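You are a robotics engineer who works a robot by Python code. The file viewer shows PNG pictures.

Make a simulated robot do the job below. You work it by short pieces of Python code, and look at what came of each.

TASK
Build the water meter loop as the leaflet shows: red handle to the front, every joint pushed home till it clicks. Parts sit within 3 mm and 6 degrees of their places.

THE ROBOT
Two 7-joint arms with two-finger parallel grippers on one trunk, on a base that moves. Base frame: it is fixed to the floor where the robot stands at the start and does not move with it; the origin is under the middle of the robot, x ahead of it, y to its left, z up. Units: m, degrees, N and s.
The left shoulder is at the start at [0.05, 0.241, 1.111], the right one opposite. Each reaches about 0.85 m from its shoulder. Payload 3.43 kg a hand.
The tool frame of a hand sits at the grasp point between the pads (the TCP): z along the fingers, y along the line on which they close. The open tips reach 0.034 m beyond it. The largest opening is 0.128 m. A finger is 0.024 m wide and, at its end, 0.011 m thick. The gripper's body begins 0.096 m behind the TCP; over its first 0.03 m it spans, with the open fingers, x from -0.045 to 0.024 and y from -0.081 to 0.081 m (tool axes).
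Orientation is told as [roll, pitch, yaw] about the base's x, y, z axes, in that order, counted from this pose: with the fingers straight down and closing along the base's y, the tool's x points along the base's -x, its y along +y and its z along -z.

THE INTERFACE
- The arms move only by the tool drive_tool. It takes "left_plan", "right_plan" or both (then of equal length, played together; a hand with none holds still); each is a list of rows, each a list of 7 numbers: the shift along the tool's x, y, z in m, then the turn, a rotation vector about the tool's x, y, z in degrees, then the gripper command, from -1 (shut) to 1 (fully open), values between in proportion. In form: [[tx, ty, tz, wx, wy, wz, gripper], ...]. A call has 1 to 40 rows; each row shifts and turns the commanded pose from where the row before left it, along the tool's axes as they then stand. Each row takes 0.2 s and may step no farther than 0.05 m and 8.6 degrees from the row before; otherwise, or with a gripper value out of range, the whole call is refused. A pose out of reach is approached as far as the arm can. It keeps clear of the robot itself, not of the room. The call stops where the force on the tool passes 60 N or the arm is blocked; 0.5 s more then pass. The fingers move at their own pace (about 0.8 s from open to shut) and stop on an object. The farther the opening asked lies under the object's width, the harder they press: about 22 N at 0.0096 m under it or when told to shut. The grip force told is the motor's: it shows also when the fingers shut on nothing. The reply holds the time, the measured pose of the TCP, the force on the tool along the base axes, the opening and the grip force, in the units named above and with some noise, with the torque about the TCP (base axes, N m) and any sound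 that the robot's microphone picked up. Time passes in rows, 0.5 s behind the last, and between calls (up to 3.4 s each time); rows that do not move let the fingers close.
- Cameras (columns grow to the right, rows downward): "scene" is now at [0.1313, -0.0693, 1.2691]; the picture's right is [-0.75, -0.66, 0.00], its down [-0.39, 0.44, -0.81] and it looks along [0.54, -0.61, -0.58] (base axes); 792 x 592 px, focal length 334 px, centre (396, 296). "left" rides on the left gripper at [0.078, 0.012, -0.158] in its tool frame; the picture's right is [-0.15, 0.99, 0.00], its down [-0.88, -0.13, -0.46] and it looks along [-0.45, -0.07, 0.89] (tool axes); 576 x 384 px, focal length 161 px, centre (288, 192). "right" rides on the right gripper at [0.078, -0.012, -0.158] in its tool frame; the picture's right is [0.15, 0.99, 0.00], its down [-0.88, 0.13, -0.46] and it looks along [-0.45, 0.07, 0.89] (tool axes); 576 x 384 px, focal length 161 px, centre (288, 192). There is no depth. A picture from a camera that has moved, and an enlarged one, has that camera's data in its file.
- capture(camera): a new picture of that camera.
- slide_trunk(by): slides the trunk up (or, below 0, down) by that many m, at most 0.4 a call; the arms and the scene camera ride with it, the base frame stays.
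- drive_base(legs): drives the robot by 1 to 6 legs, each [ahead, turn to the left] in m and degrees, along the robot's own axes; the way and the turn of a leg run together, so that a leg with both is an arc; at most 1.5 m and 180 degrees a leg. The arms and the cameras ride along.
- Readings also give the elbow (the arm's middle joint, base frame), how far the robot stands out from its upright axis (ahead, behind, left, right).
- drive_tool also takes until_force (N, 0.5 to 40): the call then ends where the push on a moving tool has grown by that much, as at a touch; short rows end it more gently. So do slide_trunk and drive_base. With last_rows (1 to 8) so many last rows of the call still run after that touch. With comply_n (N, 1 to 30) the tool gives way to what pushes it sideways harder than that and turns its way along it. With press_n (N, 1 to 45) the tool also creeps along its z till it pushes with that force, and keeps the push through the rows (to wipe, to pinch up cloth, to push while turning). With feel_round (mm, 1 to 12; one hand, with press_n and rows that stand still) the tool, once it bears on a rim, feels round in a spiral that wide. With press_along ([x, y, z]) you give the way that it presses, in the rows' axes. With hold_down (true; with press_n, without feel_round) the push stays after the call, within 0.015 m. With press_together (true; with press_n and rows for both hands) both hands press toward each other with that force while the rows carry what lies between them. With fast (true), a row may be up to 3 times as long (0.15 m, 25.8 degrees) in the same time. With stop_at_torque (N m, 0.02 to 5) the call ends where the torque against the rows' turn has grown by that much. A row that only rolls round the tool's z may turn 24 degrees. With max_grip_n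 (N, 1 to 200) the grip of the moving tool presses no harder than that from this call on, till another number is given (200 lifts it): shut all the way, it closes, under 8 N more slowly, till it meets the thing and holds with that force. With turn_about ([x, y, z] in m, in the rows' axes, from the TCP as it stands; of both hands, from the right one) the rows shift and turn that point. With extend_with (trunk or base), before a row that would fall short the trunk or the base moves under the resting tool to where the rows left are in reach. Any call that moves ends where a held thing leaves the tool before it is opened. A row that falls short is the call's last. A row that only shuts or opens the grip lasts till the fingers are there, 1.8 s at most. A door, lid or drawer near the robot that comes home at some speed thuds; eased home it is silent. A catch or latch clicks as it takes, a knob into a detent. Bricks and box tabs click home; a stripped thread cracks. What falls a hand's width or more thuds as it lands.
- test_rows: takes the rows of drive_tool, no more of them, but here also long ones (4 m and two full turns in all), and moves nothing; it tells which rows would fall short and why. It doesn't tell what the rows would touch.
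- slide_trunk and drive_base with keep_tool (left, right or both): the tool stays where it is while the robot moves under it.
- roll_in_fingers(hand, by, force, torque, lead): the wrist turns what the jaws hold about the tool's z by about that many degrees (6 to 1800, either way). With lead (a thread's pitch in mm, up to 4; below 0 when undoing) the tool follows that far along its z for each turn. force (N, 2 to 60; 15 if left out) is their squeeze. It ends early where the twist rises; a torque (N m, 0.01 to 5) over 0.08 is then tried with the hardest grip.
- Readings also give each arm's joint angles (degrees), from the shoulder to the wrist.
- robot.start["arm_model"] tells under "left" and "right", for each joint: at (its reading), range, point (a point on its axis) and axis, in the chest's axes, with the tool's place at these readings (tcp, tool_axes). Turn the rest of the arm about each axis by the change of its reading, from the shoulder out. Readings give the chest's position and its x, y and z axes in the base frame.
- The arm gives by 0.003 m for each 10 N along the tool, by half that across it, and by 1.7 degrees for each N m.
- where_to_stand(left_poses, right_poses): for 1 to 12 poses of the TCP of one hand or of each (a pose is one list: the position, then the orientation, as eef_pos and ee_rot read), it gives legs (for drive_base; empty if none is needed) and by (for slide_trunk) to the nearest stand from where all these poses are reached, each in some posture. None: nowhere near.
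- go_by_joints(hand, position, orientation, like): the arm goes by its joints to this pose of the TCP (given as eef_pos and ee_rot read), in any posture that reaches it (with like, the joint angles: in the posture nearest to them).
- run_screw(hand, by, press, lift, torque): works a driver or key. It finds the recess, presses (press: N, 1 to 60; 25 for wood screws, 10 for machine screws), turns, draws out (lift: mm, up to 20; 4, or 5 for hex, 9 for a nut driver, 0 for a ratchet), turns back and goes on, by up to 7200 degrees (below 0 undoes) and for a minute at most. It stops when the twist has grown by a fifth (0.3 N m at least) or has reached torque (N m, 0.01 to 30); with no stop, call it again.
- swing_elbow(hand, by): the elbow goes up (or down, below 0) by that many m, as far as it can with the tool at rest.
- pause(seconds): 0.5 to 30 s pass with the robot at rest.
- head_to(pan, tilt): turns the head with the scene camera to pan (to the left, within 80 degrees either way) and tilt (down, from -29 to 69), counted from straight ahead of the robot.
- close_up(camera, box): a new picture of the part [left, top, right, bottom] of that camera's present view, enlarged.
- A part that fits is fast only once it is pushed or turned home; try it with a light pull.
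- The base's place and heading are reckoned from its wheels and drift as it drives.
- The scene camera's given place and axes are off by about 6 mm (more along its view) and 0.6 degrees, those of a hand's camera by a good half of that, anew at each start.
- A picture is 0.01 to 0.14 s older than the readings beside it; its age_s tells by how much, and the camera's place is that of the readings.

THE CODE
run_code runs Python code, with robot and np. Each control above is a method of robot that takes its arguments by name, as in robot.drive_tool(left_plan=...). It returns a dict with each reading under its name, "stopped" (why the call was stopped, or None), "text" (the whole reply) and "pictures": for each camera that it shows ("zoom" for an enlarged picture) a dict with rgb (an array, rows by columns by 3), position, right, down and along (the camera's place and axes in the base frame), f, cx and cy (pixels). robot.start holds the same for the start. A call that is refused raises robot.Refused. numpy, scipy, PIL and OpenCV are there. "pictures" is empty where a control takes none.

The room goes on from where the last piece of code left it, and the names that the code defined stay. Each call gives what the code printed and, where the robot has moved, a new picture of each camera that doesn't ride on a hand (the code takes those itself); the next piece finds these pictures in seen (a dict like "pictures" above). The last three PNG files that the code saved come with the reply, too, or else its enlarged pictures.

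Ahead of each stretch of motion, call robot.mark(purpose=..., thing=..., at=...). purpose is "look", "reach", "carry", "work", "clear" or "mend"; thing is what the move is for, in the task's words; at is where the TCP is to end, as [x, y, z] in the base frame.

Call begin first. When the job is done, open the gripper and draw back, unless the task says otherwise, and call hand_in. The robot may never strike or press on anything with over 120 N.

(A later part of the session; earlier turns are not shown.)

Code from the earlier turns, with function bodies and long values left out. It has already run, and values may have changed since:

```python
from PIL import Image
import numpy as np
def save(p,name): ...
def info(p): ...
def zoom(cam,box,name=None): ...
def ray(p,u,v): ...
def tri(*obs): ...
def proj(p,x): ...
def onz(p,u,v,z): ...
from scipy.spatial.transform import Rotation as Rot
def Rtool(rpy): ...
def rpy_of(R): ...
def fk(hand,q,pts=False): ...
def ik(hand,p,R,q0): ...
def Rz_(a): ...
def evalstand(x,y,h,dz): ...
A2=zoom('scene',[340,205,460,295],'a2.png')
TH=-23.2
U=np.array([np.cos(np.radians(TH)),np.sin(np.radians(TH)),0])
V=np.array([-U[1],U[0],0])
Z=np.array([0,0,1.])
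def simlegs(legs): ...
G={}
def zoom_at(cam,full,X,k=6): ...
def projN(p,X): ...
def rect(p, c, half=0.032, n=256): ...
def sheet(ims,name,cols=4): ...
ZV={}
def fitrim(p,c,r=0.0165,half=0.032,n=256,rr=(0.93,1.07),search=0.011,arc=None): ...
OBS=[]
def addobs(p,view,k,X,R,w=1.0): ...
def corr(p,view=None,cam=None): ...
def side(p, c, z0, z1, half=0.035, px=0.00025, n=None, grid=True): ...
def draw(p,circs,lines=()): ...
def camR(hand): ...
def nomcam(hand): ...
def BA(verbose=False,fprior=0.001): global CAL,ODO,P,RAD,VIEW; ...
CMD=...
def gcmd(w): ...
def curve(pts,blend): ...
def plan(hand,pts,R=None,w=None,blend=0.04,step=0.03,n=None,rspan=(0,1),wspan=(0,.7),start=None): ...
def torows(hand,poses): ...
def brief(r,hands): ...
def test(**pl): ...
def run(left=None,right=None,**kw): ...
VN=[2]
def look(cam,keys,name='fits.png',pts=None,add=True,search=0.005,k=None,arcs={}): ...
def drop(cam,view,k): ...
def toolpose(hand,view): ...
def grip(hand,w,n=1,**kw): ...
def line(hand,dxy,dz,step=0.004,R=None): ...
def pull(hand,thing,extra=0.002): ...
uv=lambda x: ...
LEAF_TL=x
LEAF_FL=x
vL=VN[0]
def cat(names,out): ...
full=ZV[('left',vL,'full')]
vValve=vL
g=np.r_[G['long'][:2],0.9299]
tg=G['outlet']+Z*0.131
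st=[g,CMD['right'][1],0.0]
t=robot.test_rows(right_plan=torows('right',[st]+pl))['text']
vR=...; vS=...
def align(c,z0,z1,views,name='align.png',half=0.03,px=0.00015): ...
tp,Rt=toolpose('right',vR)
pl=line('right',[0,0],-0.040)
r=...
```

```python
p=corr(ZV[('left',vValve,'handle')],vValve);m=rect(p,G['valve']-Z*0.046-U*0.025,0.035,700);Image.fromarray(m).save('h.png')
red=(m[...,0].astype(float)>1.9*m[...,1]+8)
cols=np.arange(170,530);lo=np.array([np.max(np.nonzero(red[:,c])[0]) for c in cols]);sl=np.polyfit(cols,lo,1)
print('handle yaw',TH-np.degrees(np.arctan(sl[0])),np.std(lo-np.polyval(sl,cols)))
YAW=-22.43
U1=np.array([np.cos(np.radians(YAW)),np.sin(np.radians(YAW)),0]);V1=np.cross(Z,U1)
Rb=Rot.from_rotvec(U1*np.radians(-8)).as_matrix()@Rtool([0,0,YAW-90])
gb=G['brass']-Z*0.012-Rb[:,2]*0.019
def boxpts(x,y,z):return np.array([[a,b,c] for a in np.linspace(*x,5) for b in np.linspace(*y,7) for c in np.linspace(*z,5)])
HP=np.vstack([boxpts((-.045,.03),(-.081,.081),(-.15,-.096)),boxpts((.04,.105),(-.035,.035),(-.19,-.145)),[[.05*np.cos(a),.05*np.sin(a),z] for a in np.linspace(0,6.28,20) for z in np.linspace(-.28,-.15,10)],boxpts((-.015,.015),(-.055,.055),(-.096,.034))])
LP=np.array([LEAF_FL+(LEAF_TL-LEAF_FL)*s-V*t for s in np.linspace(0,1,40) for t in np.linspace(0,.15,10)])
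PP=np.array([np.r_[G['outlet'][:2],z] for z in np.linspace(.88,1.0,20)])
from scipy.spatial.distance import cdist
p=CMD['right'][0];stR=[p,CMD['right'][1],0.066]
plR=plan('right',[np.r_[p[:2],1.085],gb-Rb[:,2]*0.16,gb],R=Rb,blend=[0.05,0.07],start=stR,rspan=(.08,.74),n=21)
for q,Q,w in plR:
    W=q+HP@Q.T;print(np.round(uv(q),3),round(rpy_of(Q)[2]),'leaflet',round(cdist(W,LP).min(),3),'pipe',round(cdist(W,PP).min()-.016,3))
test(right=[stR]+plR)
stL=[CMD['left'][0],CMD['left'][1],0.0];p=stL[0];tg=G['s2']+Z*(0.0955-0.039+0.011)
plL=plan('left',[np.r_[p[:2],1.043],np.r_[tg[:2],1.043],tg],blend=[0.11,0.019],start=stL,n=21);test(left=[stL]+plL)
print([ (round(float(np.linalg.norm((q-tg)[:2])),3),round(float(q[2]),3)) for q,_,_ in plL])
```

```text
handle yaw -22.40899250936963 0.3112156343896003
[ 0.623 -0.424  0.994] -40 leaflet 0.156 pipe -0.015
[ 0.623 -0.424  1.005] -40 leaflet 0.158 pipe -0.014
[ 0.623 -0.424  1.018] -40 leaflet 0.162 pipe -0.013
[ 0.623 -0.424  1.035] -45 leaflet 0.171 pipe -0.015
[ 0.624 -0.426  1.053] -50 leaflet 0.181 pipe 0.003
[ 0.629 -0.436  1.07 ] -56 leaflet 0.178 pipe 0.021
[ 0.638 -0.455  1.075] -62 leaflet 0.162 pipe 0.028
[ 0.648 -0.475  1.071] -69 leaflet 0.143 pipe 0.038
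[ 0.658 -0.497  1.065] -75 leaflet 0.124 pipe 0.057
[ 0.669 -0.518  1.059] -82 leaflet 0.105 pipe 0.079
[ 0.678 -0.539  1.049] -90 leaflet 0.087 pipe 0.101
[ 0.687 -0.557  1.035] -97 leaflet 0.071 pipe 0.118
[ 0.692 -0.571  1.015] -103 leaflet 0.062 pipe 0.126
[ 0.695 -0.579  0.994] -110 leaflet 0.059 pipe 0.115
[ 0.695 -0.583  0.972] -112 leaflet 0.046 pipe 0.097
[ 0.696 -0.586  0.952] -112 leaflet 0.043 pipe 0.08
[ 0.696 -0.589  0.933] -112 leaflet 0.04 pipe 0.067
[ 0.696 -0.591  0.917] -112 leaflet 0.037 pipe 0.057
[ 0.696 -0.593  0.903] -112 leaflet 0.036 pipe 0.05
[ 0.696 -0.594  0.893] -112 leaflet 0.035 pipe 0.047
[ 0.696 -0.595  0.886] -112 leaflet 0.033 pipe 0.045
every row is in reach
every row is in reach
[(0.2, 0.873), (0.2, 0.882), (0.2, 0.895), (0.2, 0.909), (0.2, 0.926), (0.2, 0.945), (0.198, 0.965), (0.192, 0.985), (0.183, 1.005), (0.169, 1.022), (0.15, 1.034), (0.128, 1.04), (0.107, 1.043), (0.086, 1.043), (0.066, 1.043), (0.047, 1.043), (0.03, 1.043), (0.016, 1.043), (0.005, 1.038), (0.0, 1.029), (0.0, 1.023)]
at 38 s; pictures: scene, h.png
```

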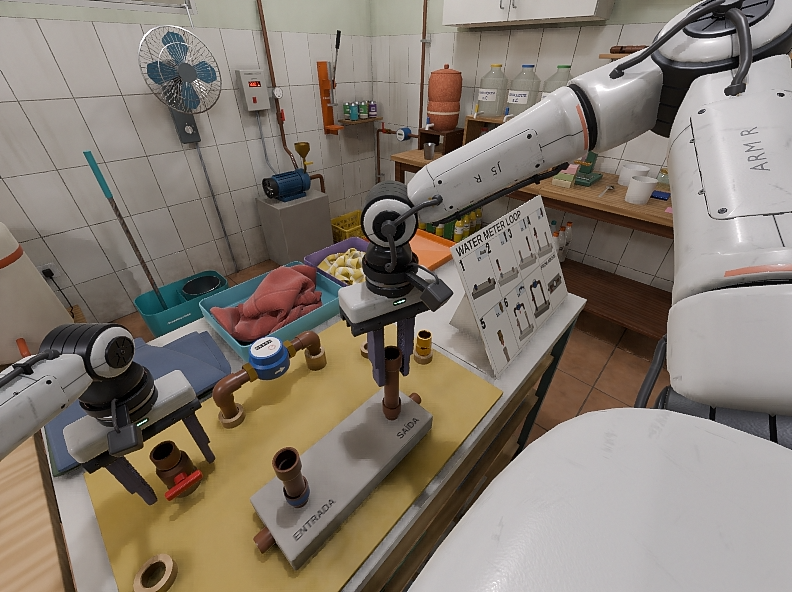

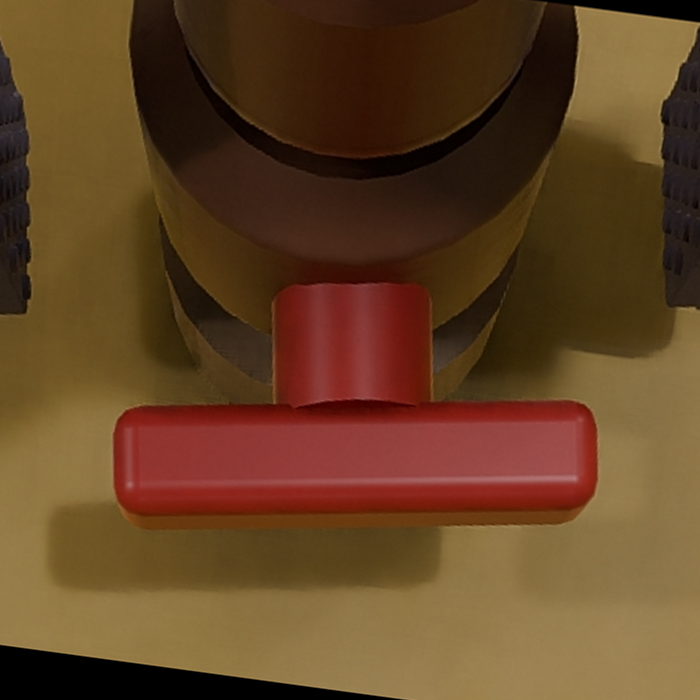

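```python
robot.mark(purpose='reach',thing='valve with red handle (left hand); right hand lets go of the long pipe',at=stL[0].tolist())
r=run(left=[stL],right=[stR])
if 0.036<r['left_grip_width']<0.046 and r['right_grip_width']>0.055:
    robot.mark(purpose='carry',thing='valve with red handle (left hand); right hand reaches for the brass piece',at=tg.tolist())
    r=run(left=plL,right=plR);print(r['chest position'],r['right_elbow'])
    G['l2']=G['outlet']+Z*0.1152
    look('left',['s2','l2'],'f2.png',arcs={'s2':np.arange(0,181,3)},search=0.003,add=False);vL=VN[0]
    look('right',['brass'],'f1.png');vR=VN[0]
    look('scene',['l2'],'f3.png');vS=VN[0]
    cat(['f1.png','f2.png','f3.png'],'fits.png');cat(['left.png','right.png'],'hands.png')
    zoom_=zoom_at('scene',corr(ZV[('scene',vS,'full')]),G['s2']+Z*0.02,4);save(zoom_,'c.png')
```

```text
left pos [0.6754, -0.4277, 0.8664] rot [-0.4, 0.0, -22.6] F [-0.5, -0.1, 1.4] T [0.01, -0.03, 0.02] w 0.0407 g 21.7 q [80.2, -7.8, -93.7, 41.4, 85.5, -80.9, 48.3] cmd [ 0.6753 -0.4275  0.866 ]
right pos [0.4066, -0.6362, 0.985] rot [0.0, -0.3, -39.9] F [-0.5, 0.5, 0.3] T [0.0, 0.01, -0.01] w 0.0659 g 0.0 q [-30.9, 126.5, 19.5, 119.8, -69.0, 61.6, -120.7] cmd [ 0.4055 -0.6354  0.9865]
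t 39.4 ['left_mean force: [-0.02, 0.01, -0.01]', 'right_mean force: [-0.05, 0.3, -0.11]', "left joints allow a turn about the tool's z of: [220.0, -120.0]", "right joints allow a turn about the tool's z of: [300.0, -50.0]", 'stops so far: 1']
left pos [0.4773, -0.4594, 1.0222] rot [0.1, 0.2, -22.5] F [-0.1, -0.4, -1.0] T [-0.02, 0.01, 0.0] w 0.0407 g 22.1 q [95.1, -11.5, -85.5, 75.2, 94.1, -94.8, 85.6] cmd [ 0.4779 -0.4594  1.0228]
right pos [0.4035, -0.8216, 0.8859] rot [0.0, -7.9, -112.3] F [-0.9, 1.8, -0.6] T [-0.01, 0.0, 0.01] w 0.0659 g 0.1 q [-51.4, 129.0, 10.2, 88.3, -66.5, 49.6, -75.2] cmd [ 0.4048 -0.8214  0.8856]
t 44.0 ["left joints allow a turn about the tool's z of: [250.0, -90.0]", "right joints allow a turn about the tool's z of: [260.0, -100.0]", 'stops so far: 1']
[0.1689, -0.1943, 1.2043] [0.197, -0.7169, 1.3114]
left 10 s2 off [-0.83 -0.09  0.  ] dia 31.81 0.76
left 10 l2 off [-0.1  -1.52  0.  ] dia 32.4 0.84
right 11 brass off [-1.14 -1.31  0.  ] dia 32.52 0.84
scene 12 l2 off [-0.19 -0.05  0.  ] dia 32.31 0.85
at 44 s; pictures: scene, fits.png, hands.png, c.png
```

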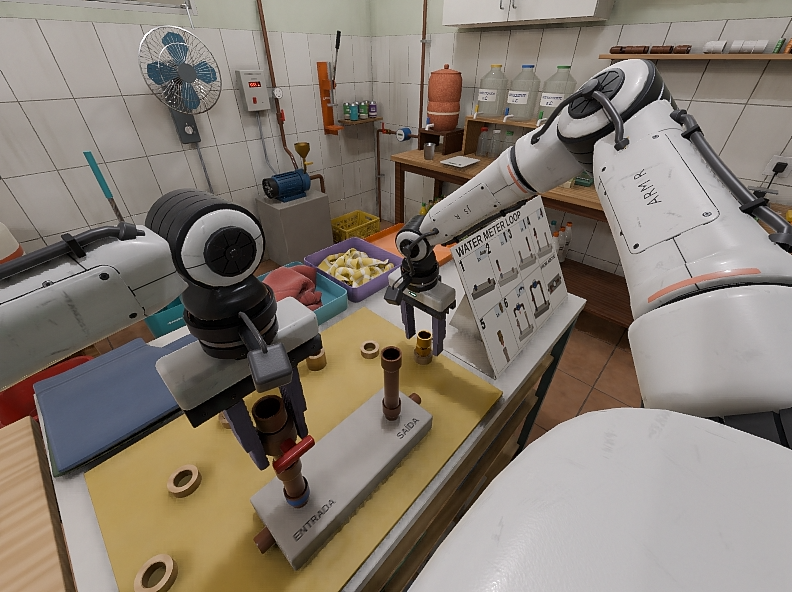

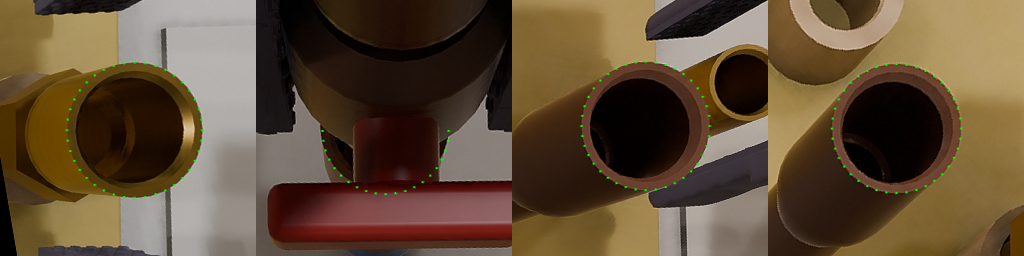

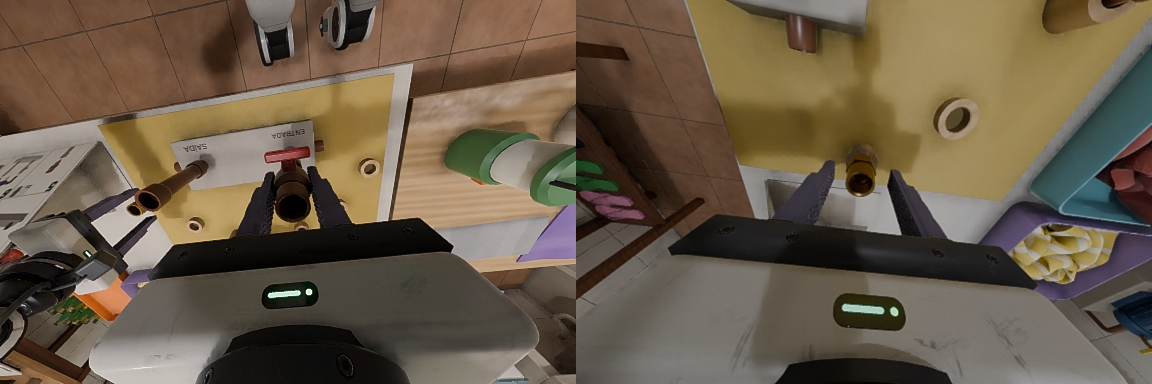

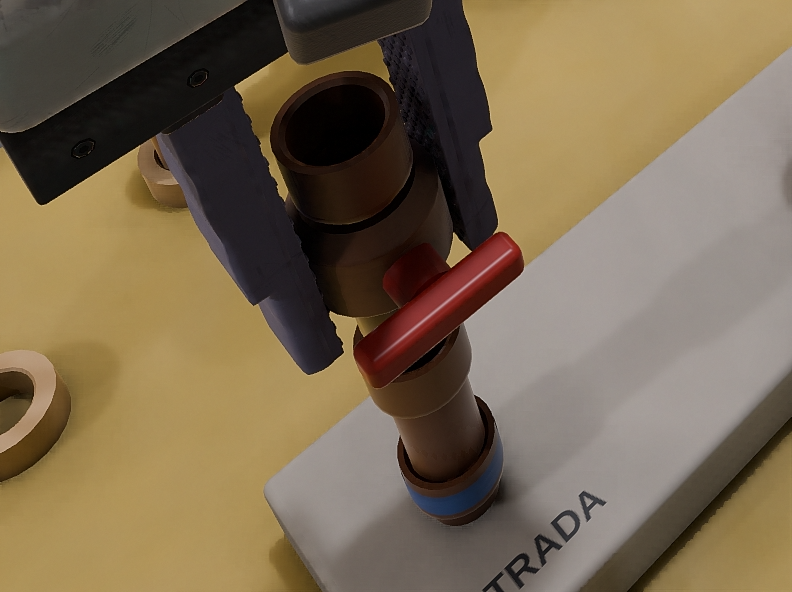

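```python
G['vh']=np.r_[G['s2'][:2],1.0225+0.0385]
look('left',['vh','l2'],'f2.png');vL=VN[0]
look('scene',['vh','l2','brass'],'f3.png');drop('scene',vS,'l2');vS=VN[0]
BA();cat(['f2.png','f3.png'],'fits.png')
print('valve top - socket',G['vh']-G['s2'])
align(G['s2'],0.91,1.09,{'scene':vS,'left':vL},px=0.0002)
for h,v,k in (('right',vR,'brass'),('left',vL,'vh'),('left',vL,'s2')):
    tp,Rt=toolpose(h,v);print(h,k,tp,rpy_of(Rt),'in tool',Rt.T@(G[k]-tp))
def handle_yaw(p,rimtop):
    m=rect(p,rimtop-Z*0.046-U*0.025,0.035,700);red=(m[...,0].astype(float)>2.3*m[...,1]+10)
    cols=np.arange(180,520);lo=np.array([np.max(np.nonzero(red[:,c])[0]) for c in cols]);sl=np.polyfit(cols,lo,1)
    print('handle yaw',TH-np.degrees(np.arctan(sl[0])),np.std(lo-np.polyval(sl,cols)));Image.fromarray(m).save('h.png')
full=ZV[('left',vL,'full')];handle_yaw(corr(zoom_at('left',corr(full),G['vh']-Z*0.05-U*0.025,6),vL),G['vh'])
```

```text
left 13 vh off [-0.43 -0.37  0.  ] dia 32.35 0.85
left 13 l2 off [-0.1  -1.51  0.  ] dia 32.4 0.84
scene 14 vh off [-1.09  0.11  0.  ] dia 32.29 0.79
scene 14 l2 off [-0.19 -0.05  0.  ] dia 32.32 0.85
scene 14 brass off [-0.22 -0.01  0.  ] dia 32.44 0.78
cost 22.1 dia 32.35 finger [11.6859 64.6333 34.0098]
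scene [-6.83 -0.36 -2.75  0.06 -0.18 -0.23 -0.01]
left [-4.16  1.36 -2.59 -0.14 -0.17 -0.1  -0.  ]
right [ 1.65  4.5   8.82 -0.03  0.17 -0.07 -0.01]
brass [ 0.4032 -0.8237  0.8803] [0.4 0.5 1.1]
inlet [ 0.4778 -0.4594  0.8861] [0.4 0.3 1.1]
l2 [ 0.4051 -0.6346  1.0022] [0.5 0.7 1.2]
long [ 0.5224 -0.7972  0.9453] [0.4 0.4 1. ]
meter [ 0.6544 -0.6351  0.9286] [0.7 0.7 1.2]
outlet [ 0.4053 -0.6352  0.8862] [0.3 0.3 1. ]
s2 [ 0.4775 -0.4593  0.9566] [0.5 0.4 1.1]
short [ 0.6094 -0.3242  0.9003] [0.5 0.4 1.1]
valve [ 0.6751 -0.4272  0.9053] [0.5 0.4 1.1]
vh [ 0.4768 -0.4593  1.0622] [0.6 0.5 1.2]
span 0.1901 -22.43
valve top - socket [-0.0007  0.      0.1056]
scene right dir [-0.61 -0.79] tan 1.57
left right dir [-0.46 -0.89] tan 2.88
right brass [ 0.4057 -0.8223  0.8856] [  -0.1071   -7.9054 -112.2823] in tool [-0.0014 -0.0017  0.0055]
left vh [ 0.4771 -0.4593  1.0226] [  0.1441   0.2332 -22.4947] in tool [ 0.0004  0.     -0.0396]
left s2 [ 0.4771 -0.4593  1.0226] [  0.1441   0.2332 -22.4947] in tool [-0.0006  0.      0.066 ]
handle yaw -22.537270959084157 0.34470302824431814
at 44 s; pictures: fits.png, align.png, h.png
```

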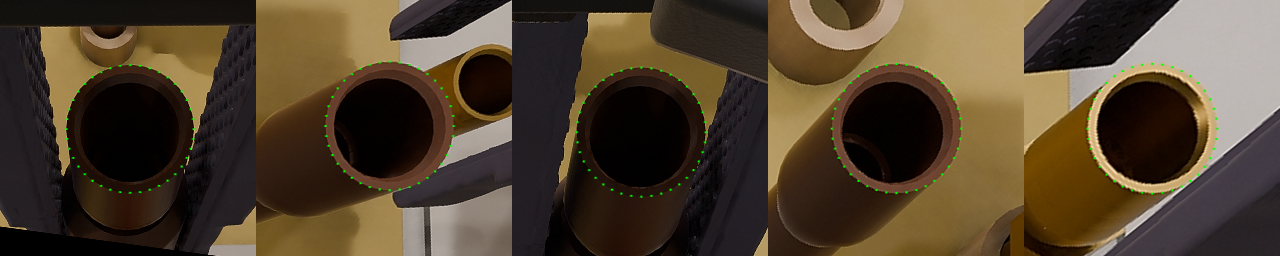

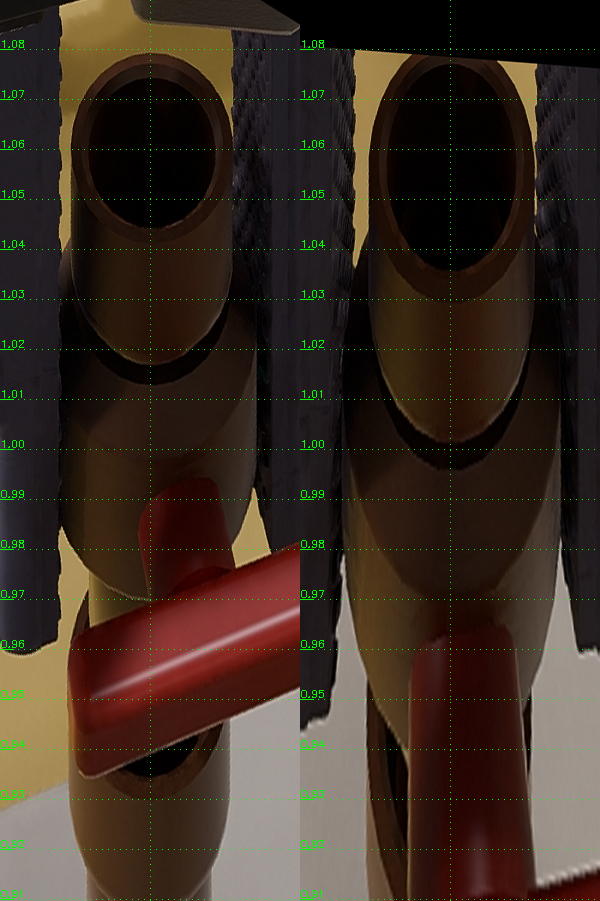

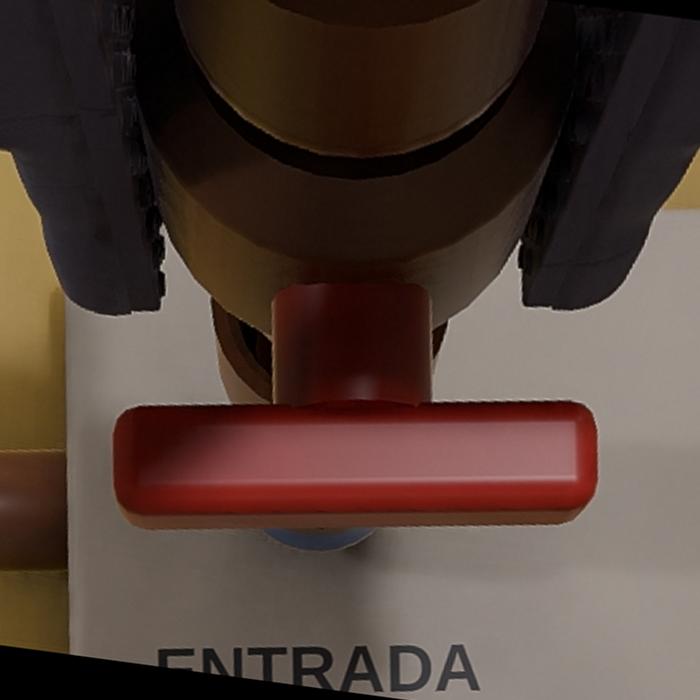

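```python
pl=line('left',[0.0009,0],-0.039)
robot.mark(purpose='work',thing='valve with red handle, pushed home on the short pipe',at=(pl[-1][0]+Z*0.009).tolist())
r=run(left=pl,until_force=26)
if 'snap' in r['text'] and not r['stopped']:
    r=pull('left','valve with red handle',0.0015)
```

```text
left pos [0.4768, -0.4582, 0.9931] rot [0.0, 0.3, -22.5] F [-0.4, 0.7, 17.1] T [0.05, 0.1, 0.0] w 0.0407 g 21.8 q [91.8, -11.1, -87.7, 75.8, 91.6, -92.3, 85.6] cmd [ 0.4788 -0.4594  0.9838]
t 46.3 ["left joints allow a turn about the tool's z of: [250.0, -90.0]", 'heard: snap', 'stops so far: 1']
left pos [0.477, -0.4583, 0.9932] rot [0.1, 0.2, -22.6] F [-2.8, -1.0, -6.2] T [-0.09, 0.06, -0.04] w 0.0407 g 22.1 q [91.9, -11.0, -87.6, 76.1, 91.6, -92.4, 85.7] cmd [ 0.4788 -0.4594  0.9946]
t 47.4 ['left_mean force: [-2.71, -0.8, -5.68]', 'right_mean force: [0.2, 0.16, -0.19]', "left joints allow a turn about the tool's z of: [250.0, -90.0]", 'stops so far: 1']
at 47 s; pictures: scene
```

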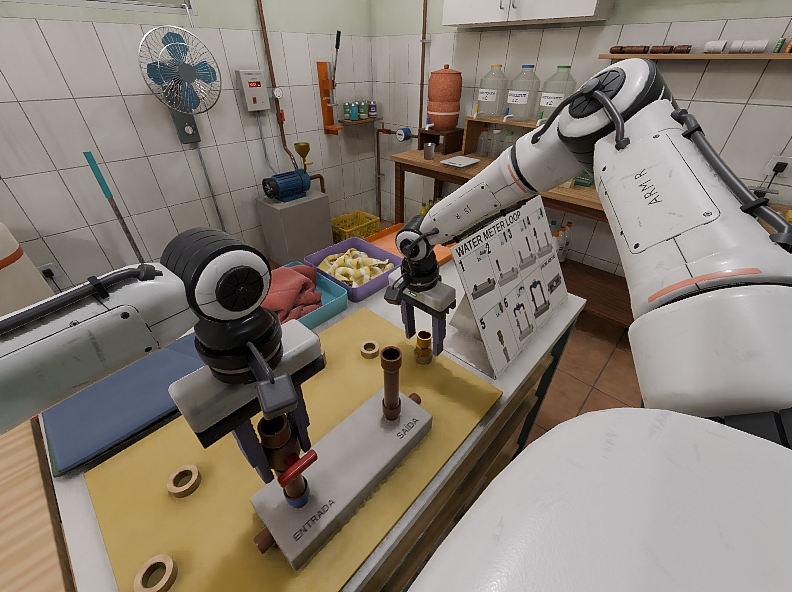

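```python
OBS[:]=[o for o in OBS if o['k']!='vh']
tp,Rt=toolpose('right',vR);CMD['right'][0]=tp.copy()
g=tp-Rt[:,1]*0.0015+Z*0.001;stR=[g,CMD['right'][1],0.0]
off=g-G['brass'];tg=G['l2']+off+Z*(0.0706+0.011);print(off,tg)
plR=plan('right',[np.r_[g[:2],0.97],np.r_[g[:2],1.11]+V*0.03,np.r_[tg[:2],1.11],tg],blend=[0.04,0.07,0.019],start=stR,n=21)
p=CMD['left'][0];stL=[p,CMD['left'][1],0.08];park=U*0.58+V*0.03+Z*1.12
plL=plan('left',[np.r_[p[:2],1.12],park],R=Rtool([0,0,-32]),blend=0.055,start=stL,n=17,rspan=(.3,1))
for i,(q,Q,w) in enumerate(plR):
    W=q+HP@Q.T;ql,Ql,_=plL[min(i,16)];print(np.round(uv(q),3),'leaflet',round(cdist(W,LP).min(),3),'hands',round(cdist(W,ql+HP@Ql.T).min(),3),uv(ql))
t=robot.test_rows(right_plan=torows('right',[stR]+plR),left_plan=torows('left',[stL]+plL+[plL[-1]]*4))['text'];print(t)
if t.startswith('every'):
    robot.mark(purpose='reach',thing='brass piece (right hand); left hand lets go of the valve',at=g.tolist())
    r=run(left=[stL],right=[stR])
    if 0.028<r['right_grip_width']<0.034 and r['left_grip_width']>0.06:
        robot.mark(purpose='carry',thing='brass piece (right hand); left hand draws back',at=tg.tolist())
        r=run(left=plL,right=plR)
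        G['v2']=G['s2']+Z*0.0756
        look('left',['v2'],'f2.png');vL=VN[0]
        look('right',['v2'],'f1.png');vR=VN[0]
        look('scene',['v2','meter'][:1],'f3.png');vS=VN[0]
        cat(['f1.png','f2.png','f3.png'],'fits.png');cat(['left.png','right.png'],'hands.png')
        zoom_=zoom_at('scene',corr(ZV[('scene',vS,'full')]),G['l2']+Z*0.03,5);save(zoom_,'c.png')
```

```text
[0.001  0.002  0.0063] [ 0.4061 -0.6327  1.0901]
[ 0.695 -0.596  0.894] leaflet 0.034 hands 0.155 [ 0.621 -0.234  1.004]
[ 0.695 -0.596  0.904] leaflet 0.033 hands 0.156 [ 0.621 -0.234  1.018]
[ 0.695 -0.596  0.918] leaflet 0.032 hands 0.157 [ 0.621 -0.234  1.036]
[ 0.695 -0.596  0.934] leaflet 0.033 hands 0.159 [ 0.621 -0.234  1.057]
[ 0.695 -0.595  0.952] leaflet 0.034 hands 0.161 [ 0.621 -0.232  1.082]
[ 0.695 -0.594  0.972] leaflet 0.036 hands 0.172 [ 0.619 -0.221  1.105]
[ 0.695 -0.591  0.993] leaflet 0.049 hands 0.189 [ 0.615 -0.197  1.118]
[ 0.695 -0.586  1.016] leaflet 0.054 hands 0.208 [ 0.611 -0.168  1.12 ]
[ 0.695 -0.581  1.039] leaflet 0.059 hands 0.23 [ 0.606 -0.139  1.12 ]
[ 0.694 -0.575  1.062] leaflet 0.065 hands 0.251 [ 0.602 -0.11   1.12 ]
[ 0.691 -0.563  1.083] leaflet 0.077 hands 0.267 [ 0.597 -0.082  1.12 ]
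[ 0.684 -0.546  1.099] leaflet 0.095 hands 0.276 [ 0.593 -0.056  1.12 ]
[ 0.675 -0.526  1.107] leaflet 0.115 hands 0.279 [ 0.59  -0.032  1.12 ]
[ 0.665 -0.506  1.11 ] leaflet 0.136 hands 0.279 [ 0.586 -0.011  1.12 ]
[ 0.655 -0.486  1.11 ] leaflet 0.155 hands 0.277 [0.584 0.007 1.12 ]
[ 0.646 -0.468  1.11 ] leaflet 0.173 hands 0.273 [0.581 0.021 1.12 ]
[ 0.638 -0.452  1.11 ] leaflet 0.189 hands 0.265 [0.58 0.03 1.12]
[ 0.631 -0.438  1.11 ] leaflet 0.204 hands 0.251 [0.58 0.03 1.12]
[ 0.625 -0.427  1.106] leaflet 0.215 hands 0.24 [0.58 0.03 1.12]
[ 0.623 -0.422  1.097] leaflet 0.219 hands 0.235 [0.58 0.03 1.12]
[ 0.622 -0.422  1.09 ] leaflet 0.22 hands 0.234 [0.58 0.03 1.12]
every row is in reach
left pos [0.4769, -0.4584, 0.9932] rot [0.1, 0.2, -22.6] F [0.2, -1.4, 0.8] T [0.0, 0.0, 0.03] w 0.0797 g 0.1 q [91.9, -11.2, -87.5, 76.0, 91.5, -92.5, 85.7] cmd [ 0.4788 -0.4594  0.9946]
right pos [0.4035, -0.8203, 0.886] rot [0.0, -8.0, -112.2] F [0.4, 0.0, -0.9] T [-0.02, 0.0, -0.02] w 0.0371 g 22.1 q [-51.0, 129.0, 9.9, 88.9, -66.8, 49.4, -74.7] cmd [ 0.4043 -0.8217  0.8866]
t 49.0 ["left joints allow a turn about the tool's z of: [250.0, -90.0]", "right joints allow a turn about the tool's z of: [260.0, -100.0]", 'stops so far: 1']
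at 49 s; pictures: scene
```

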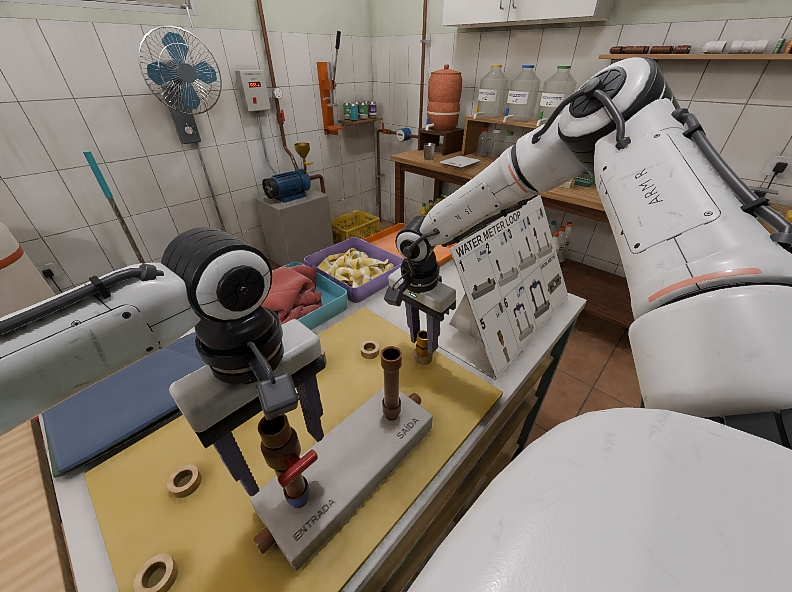

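```python
ims=[]
for cam in ('scene','left','right'):
    full=robot.capture(camera=cam)['pictures'][cam];full['cam']=cam
    p=zoom_at(cam,corr(full),G['brass']-Z*0.02,8 if cam=='scene' else 6);save(p,cam+'.png')
    ims.append(side(corr(p),G['brass'],0.80,0.92,0.04,0.0002))
sheet(ims,'a.png',3);cat(['left.png','right.png'],'hands.png');Image.open('scene.png').save('c.png')
```

```text
at 49 s; pictures: a.png, hands.png, c.png
```

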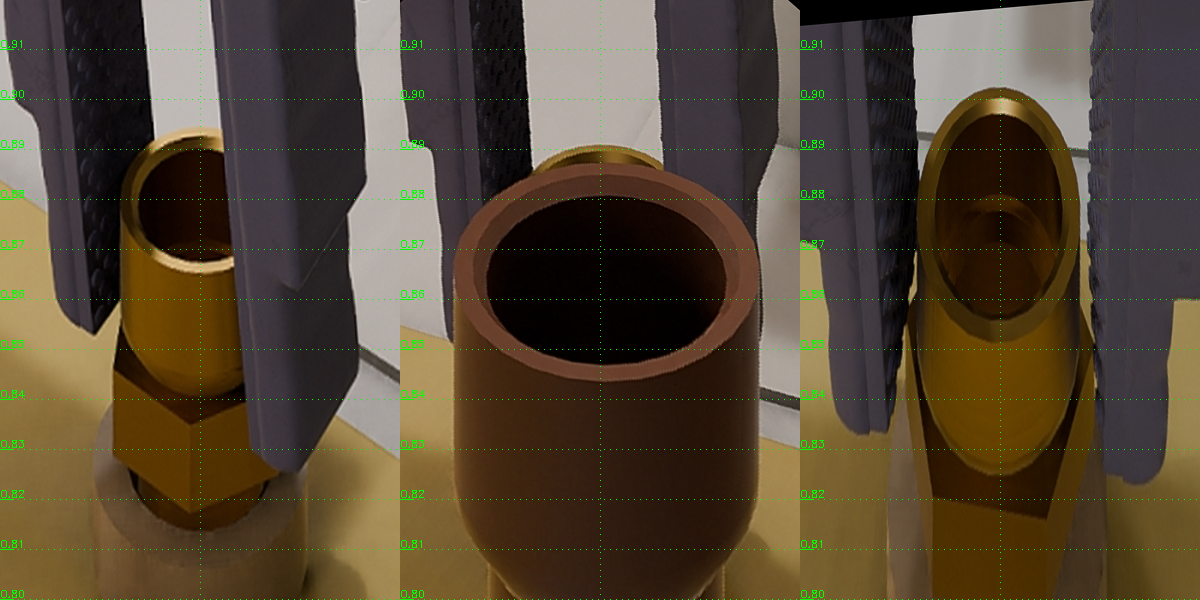

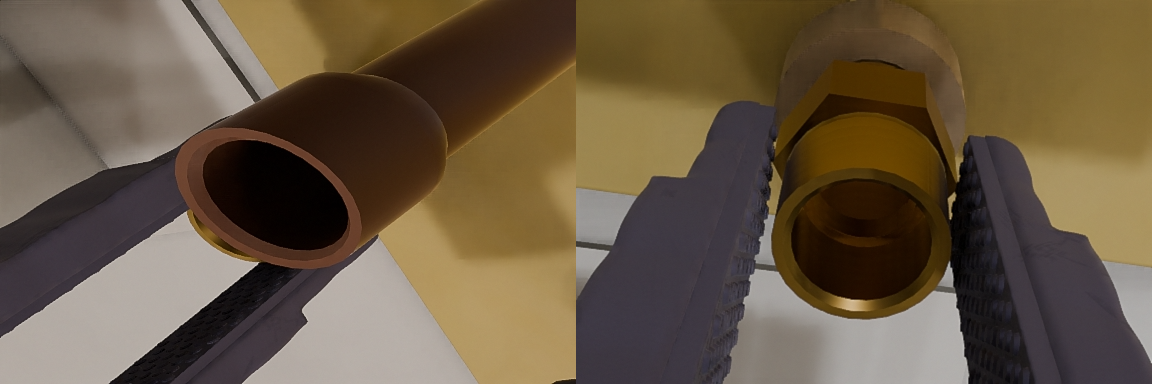

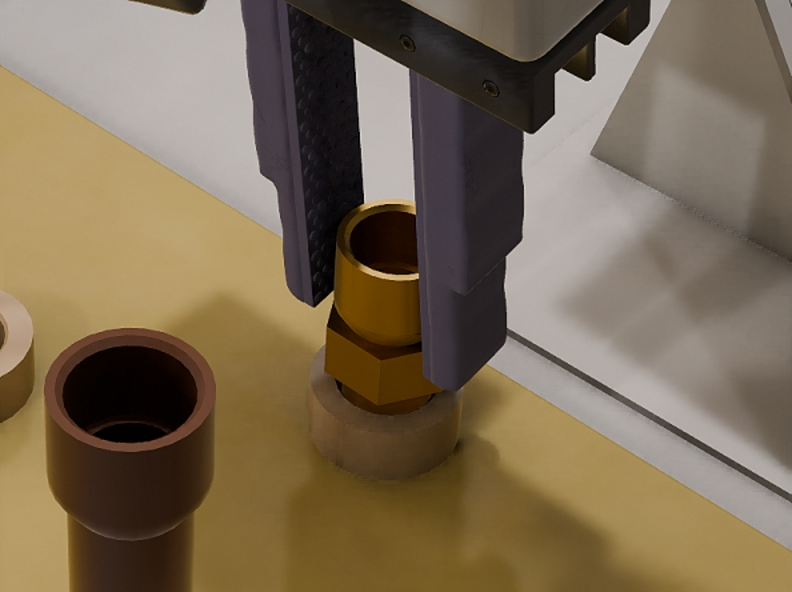

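```python
p,Rb_,_=CMD['right'];g=p+Z*0.005
robot.mark(purpose='mend',thing='brass piece, gripped 5 mm higher on its round socket',at=g.tolist())
r=run(right=[[p,Rb_,0.046],[g,Rb_,0.046],[g,Rb_,0.0]])
if 0.028<r['right_grip_width']<0.034:
    tg=G['l2']+(g-G['brass'])+Z*(0.0706+0.011)
    plR=plan('right',[np.r_[g[:2],0.97],np.r_[g[:2],1.115]+V*0.03,np.r_[tg[:2],1.115],tg],blend=[0.04,0.07,0.019],n=21)
    robot.mark(purpose='carry',thing='brass piece (right hand); left hand draws back',at=tg.tolist())
    r=run(left=plL,right=plR)
    G['v2']=G['s2']+Z*0.0756
    look('left',['v2'],'f2.png');vL=VN[0]
    look('right',['v2'],'f1.png');vR=VN[0]
    look('scene',['v2'],'f3.png');vS=VN[0]
    cat(['f1.png','f2.png','f3.png'],'fits.png');cat(['left.png','right.png'],'hands.png')
    zoom_=zoom_at('scene',corr(ZV[('scene',vS,'full')]),G['l2']+Z*0.03,5);save(zoom_,'c.png')
```

```text
right pos [0.4035, -0.8201, 0.892] rot [0.1, -8.0, -112.2] F [0.2, 1.5, 0.3] T [0.0, -0.02, 0.0] w 0.0317 g 22.2 q [-49.9, 128.9, 9.7, 89.2, -66.7, 50.0, -74.8] cmd [ 0.4043 -0.8217  0.8916]
t 50.6 ["right joints allow a turn about the tool's z of: [260.0, -100.0]", 'stops so far: 1']
left pos [0.5447, -0.2013, 1.1206] rot [-0.2, 0.1, -31.8] F [0.3, -0.3, -0.3] T [0.0, -0.01, -0.02] w 0.0797 g 0.1 q [108.5, 37.8, -80.8, 115.9, 112.6, -101.4, 70.9] cmd [ 0.5449 -0.2009  1.12  ]
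right pos [0.4042, -0.6331, 1.0946] rot [0.1, -8.0, -112.2] F [-0.5, 0.5, -1.5] T [0.02, -0.02, 0.03] w 0.0317 g 21.3 q [-19.5, 134.0, 25.6, 116.4, -58.7, 77.7, -49.2] cmd [ 0.4061 -0.6327  1.0951]
t 55.1 ["left joints allow a turn about the tool's z of: [240.0, -140.0]", "right joints allow a turn about the tool's z of: [230.0, -130.0]", 'stops so far: 1']
left 15 v2 off [ 0.62 -0.72  0.  ] dia 32.09 0.87
right 16 v2 off [6.4  2.56 0.  ] dia 31.38 0.0
scene 17 v2 off [0.09 0.28 0.  ] dia 32.25 0.85
at 55 s; pictures: scene, fits.png, hands.png, c.png
```

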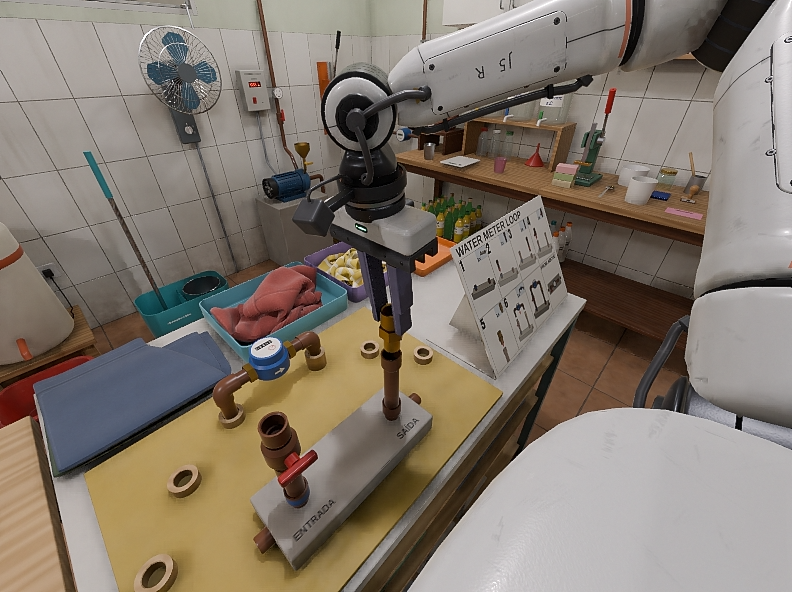

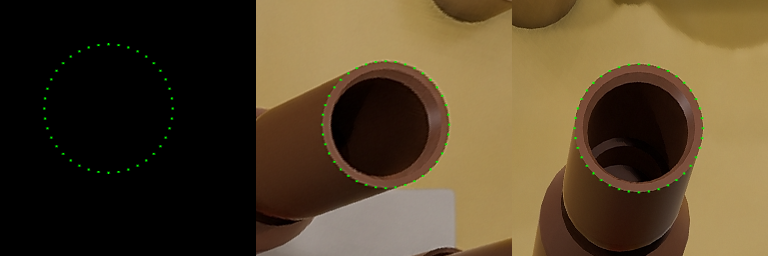

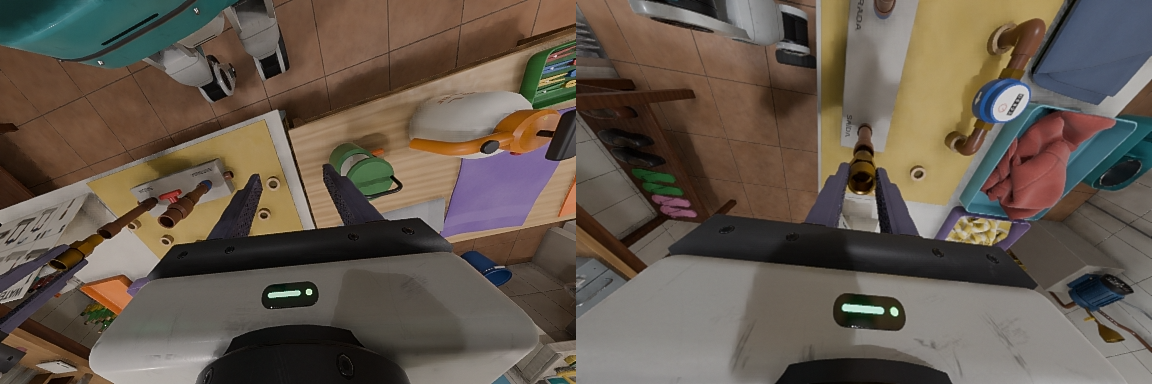

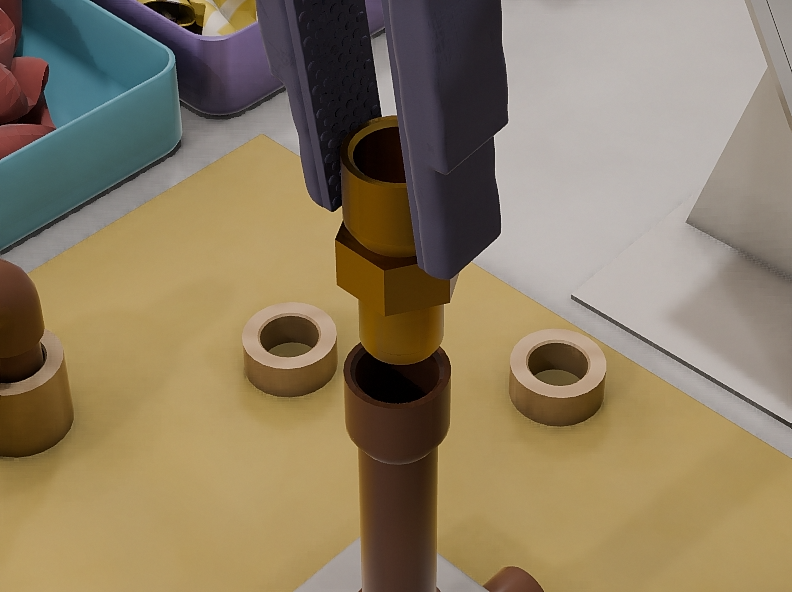

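```python
drop('right',vR,'v2')
def lookmeter(cam,vw,key='meter'):
    full=ZV[(cam,vw,'full')];c=G[key];p=zoom_at(cam,corr(full),c,5);ZV[(cam,vw,key)]=p
    c0=onz(p,*proj(corr(p),c),c[2]);X,R,s,m=fitrim(p,c0,r=0.026*(p['position'][2]-c[2])/(corr(p)['position'][2]-c[2]),half=0.04,search=0.005,rr=(.96,1.04));print(cam,key,np.round((X-c0)*1000,2),R*2,s);addobs(p,vw,key,X,0);return m
m1=lookmeter('right',vR);m2=lookmeter('scene',vS);sheet([m1,m2],'fits.png',2)
BA()
align(G['l2'],0.95,1.09,{'scene':vS,'left':vL,'right':vR});
tp,Rt=toolpose('right',vR);print(tp,rpy_of(Rt))
```

```text
right meter [-0.01  0.31  0.  ] 0.05300537225837898 0.9043844973828236
scene meter [-0.06  0.11  0.  ] 0.051972990282103455 0.9178326707407743
cost 22.7 dia 32.34 finger [11.6815 64.6132 34.0201]
scene [-6.83 -0.68 -2.47  0.03 -0.18 -0.24  0.  ]
left [-4.17  1.43 -2.54 -0.11 -0.16 -0.09 -0.01]
right [ 1.65  4.47  8.91 -0.04  0.17 -0.06 -0.01]
brass [ 0.4032 -0.8236  0.8803] [0.4 0.5 1.1]
inlet [ 0.4778 -0.4595  0.8862] [0.4 0.3 1. ]
l2 [ 0.4051 -0.6347  1.0022] [0.5 0.8 1.2]
long [ 0.5224 -0.7972  0.9453] [0.4 0.4 1. ]
meter [ 0.6543 -0.6351  0.9286] [0.6 0.6 1.1]
outlet [ 0.4053 -0.6352  0.8862] [0.3 0.3 1. ]
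s2 [ 0.4775 -0.4594  0.9567] [0.4 0.4 1. ]
short [ 0.6093 -0.3243  0.9003] [0.5 0.4 1.1]
v2 [ 0.478  -0.4595  1.0317] [0.6 0.6 1.2]
valve [ 0.6751 -0.4272  0.9053] [0.5 0.4 1.1]
span 0.1901 -22.43
scene right dir [-0.93 -0.37] tan 1.01
left right dir [-0.99  0.16] tan 0.57
right right dir [-0.96  0.29] tan 2.51
[ 0.4055 -0.633   1.0951] [  -0.0254   -7.9134 -112.1983]
at 55 s; pictures: fits.png, align.png
```

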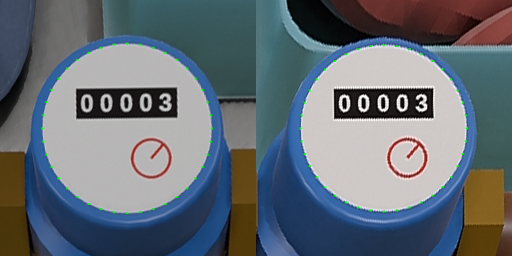

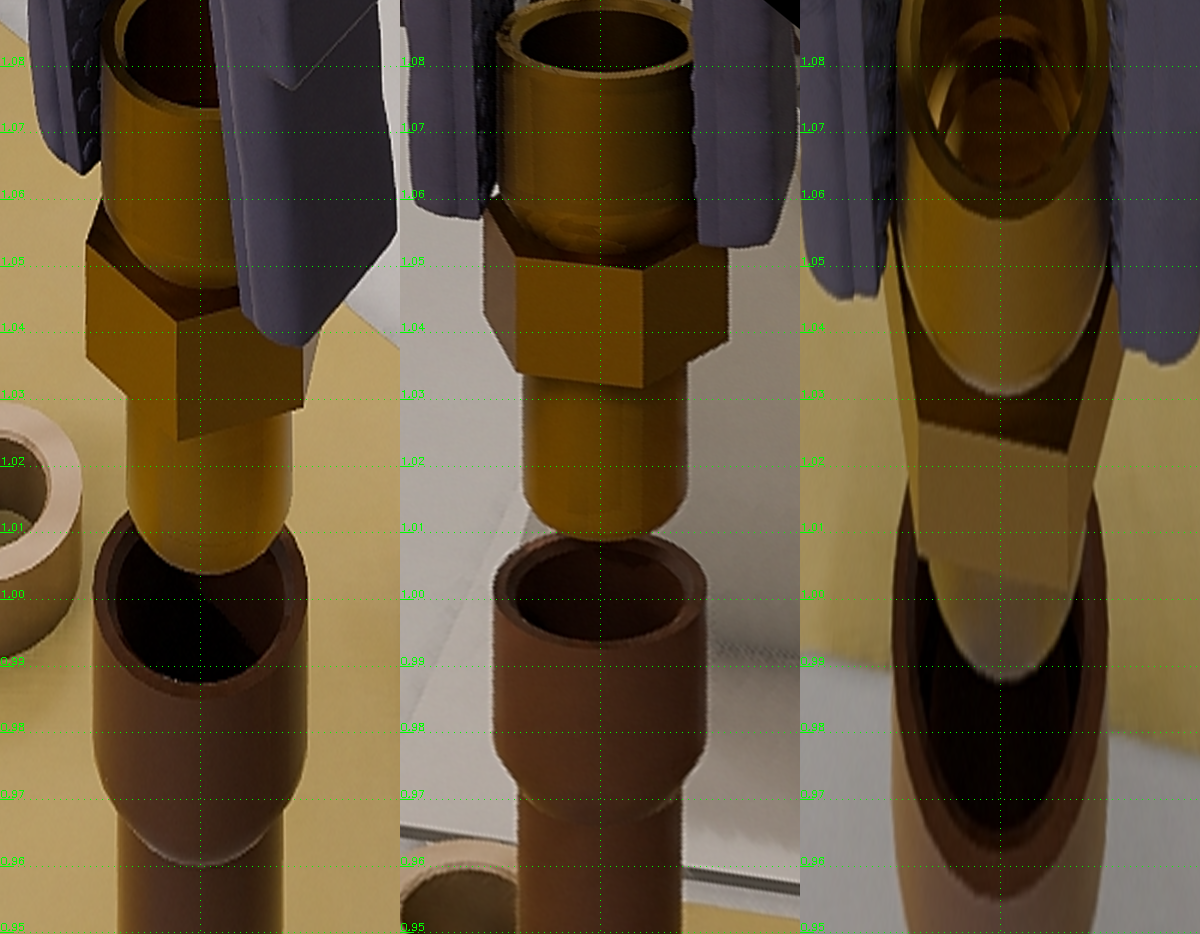

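```python
pl=line('right',[0.0010,0.0010],-0.0405)
robot.mark(purpose='work',thing='brass piece, pushed home on the long pipe',at=(pl[-1][0]+Z*0.009).tolist())
r=run(right=pl,until_force=26)
if 'snap' in r['text'] and not r['stopped']:
    r=pull('right','brass piece',0.0015)
```

```text
right pos [0.4063, -0.6312, 1.0627] rot [0.1, -8.3, -112.3] F [-2.4, -0.9, 17.8] T [-0.1, 0.16, -0.01] w 0.0317 g 21.2 q [-23.3, 134.3, 24.1, 118.7, -62.3, 72.6, -46.4] cmd [ 0.4071 -0.6317  1.0546]
t 57.7 ["right joints allow a turn about the tool's z of: [220.0, -130.0]", 'heard: snap', 'stops so far: 1']
right pos [0.4055, -0.6324, 1.0622] rot [0.0, -7.8, -112.3] F [0.7, -0.6, -8.0] T [0.03, -0.05, -0.01] w 0.0317 g 21.6 q [-22.8, 133.9, 24.0, 118.7, -61.9, 72.9, -46.8] cmd [ 0.4071 -0.6317  1.0642]
t 58.8 ['left_mean force: [-0.15, 0.19, 0.33]', 'right_mean force: [0.99, 0.05, -6.84]', "right joints allow a turn about the tool's z of: [220.0, -130.0]", 'stops so far: 1']
at 59 s; pictures: scene
```

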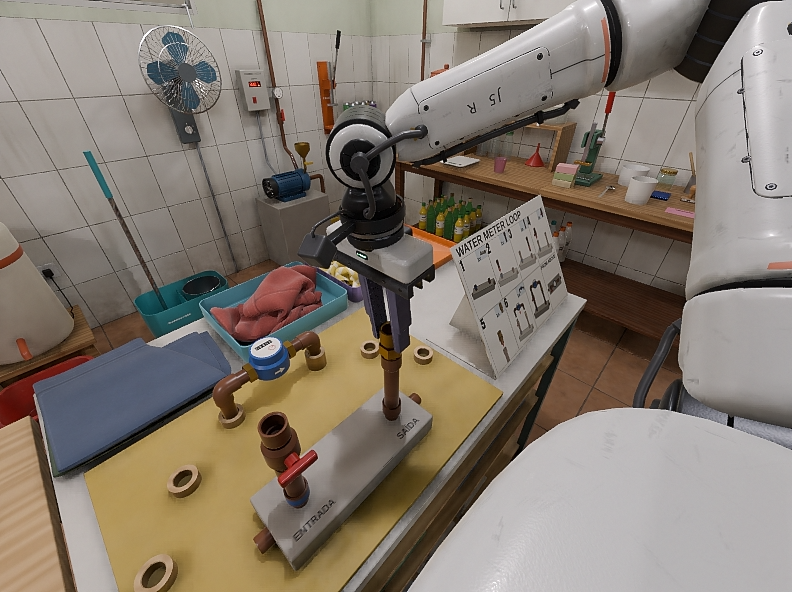

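```python
M=G['meter'].copy()
Sf=robot.capture(camera='scene')['pictures']['scene'];Sf['cam']='scene'
a=zoom_at('scene',corr(Sf),M-Z*0.04,4);Rf=robot.capture(camera='right')['pictures']['right'];Rf['cam']='right';b=zoom_at('right',corr(Rf),M-Z*0.04,2)
m1=side(corr(A2,0),M,0.79,0.95,0.14,0.0004,n=U1);m2=side(corr(a),M,0.79,0.95,0.14,0.0004,n=U1)
sheet([m1,m2],'a.png',2)
ims=[]
for z in (0.86,0.875):
    for p in (a,b):
        m=rect(corr(p),np.r_[M[:2],z],0.15,500);m[250,::5]=(0,255,0);m[::5,250]=(0,255,0);ims.append(m)
sheet(ims,'b.png',2)
m=side(corr(A2,0),M,0.84,0.95,0.05,0.0002);Image.fromarray(m).save('c.png')
```

```text
at 59 s; pictures: a.png, b.png, c.png
```

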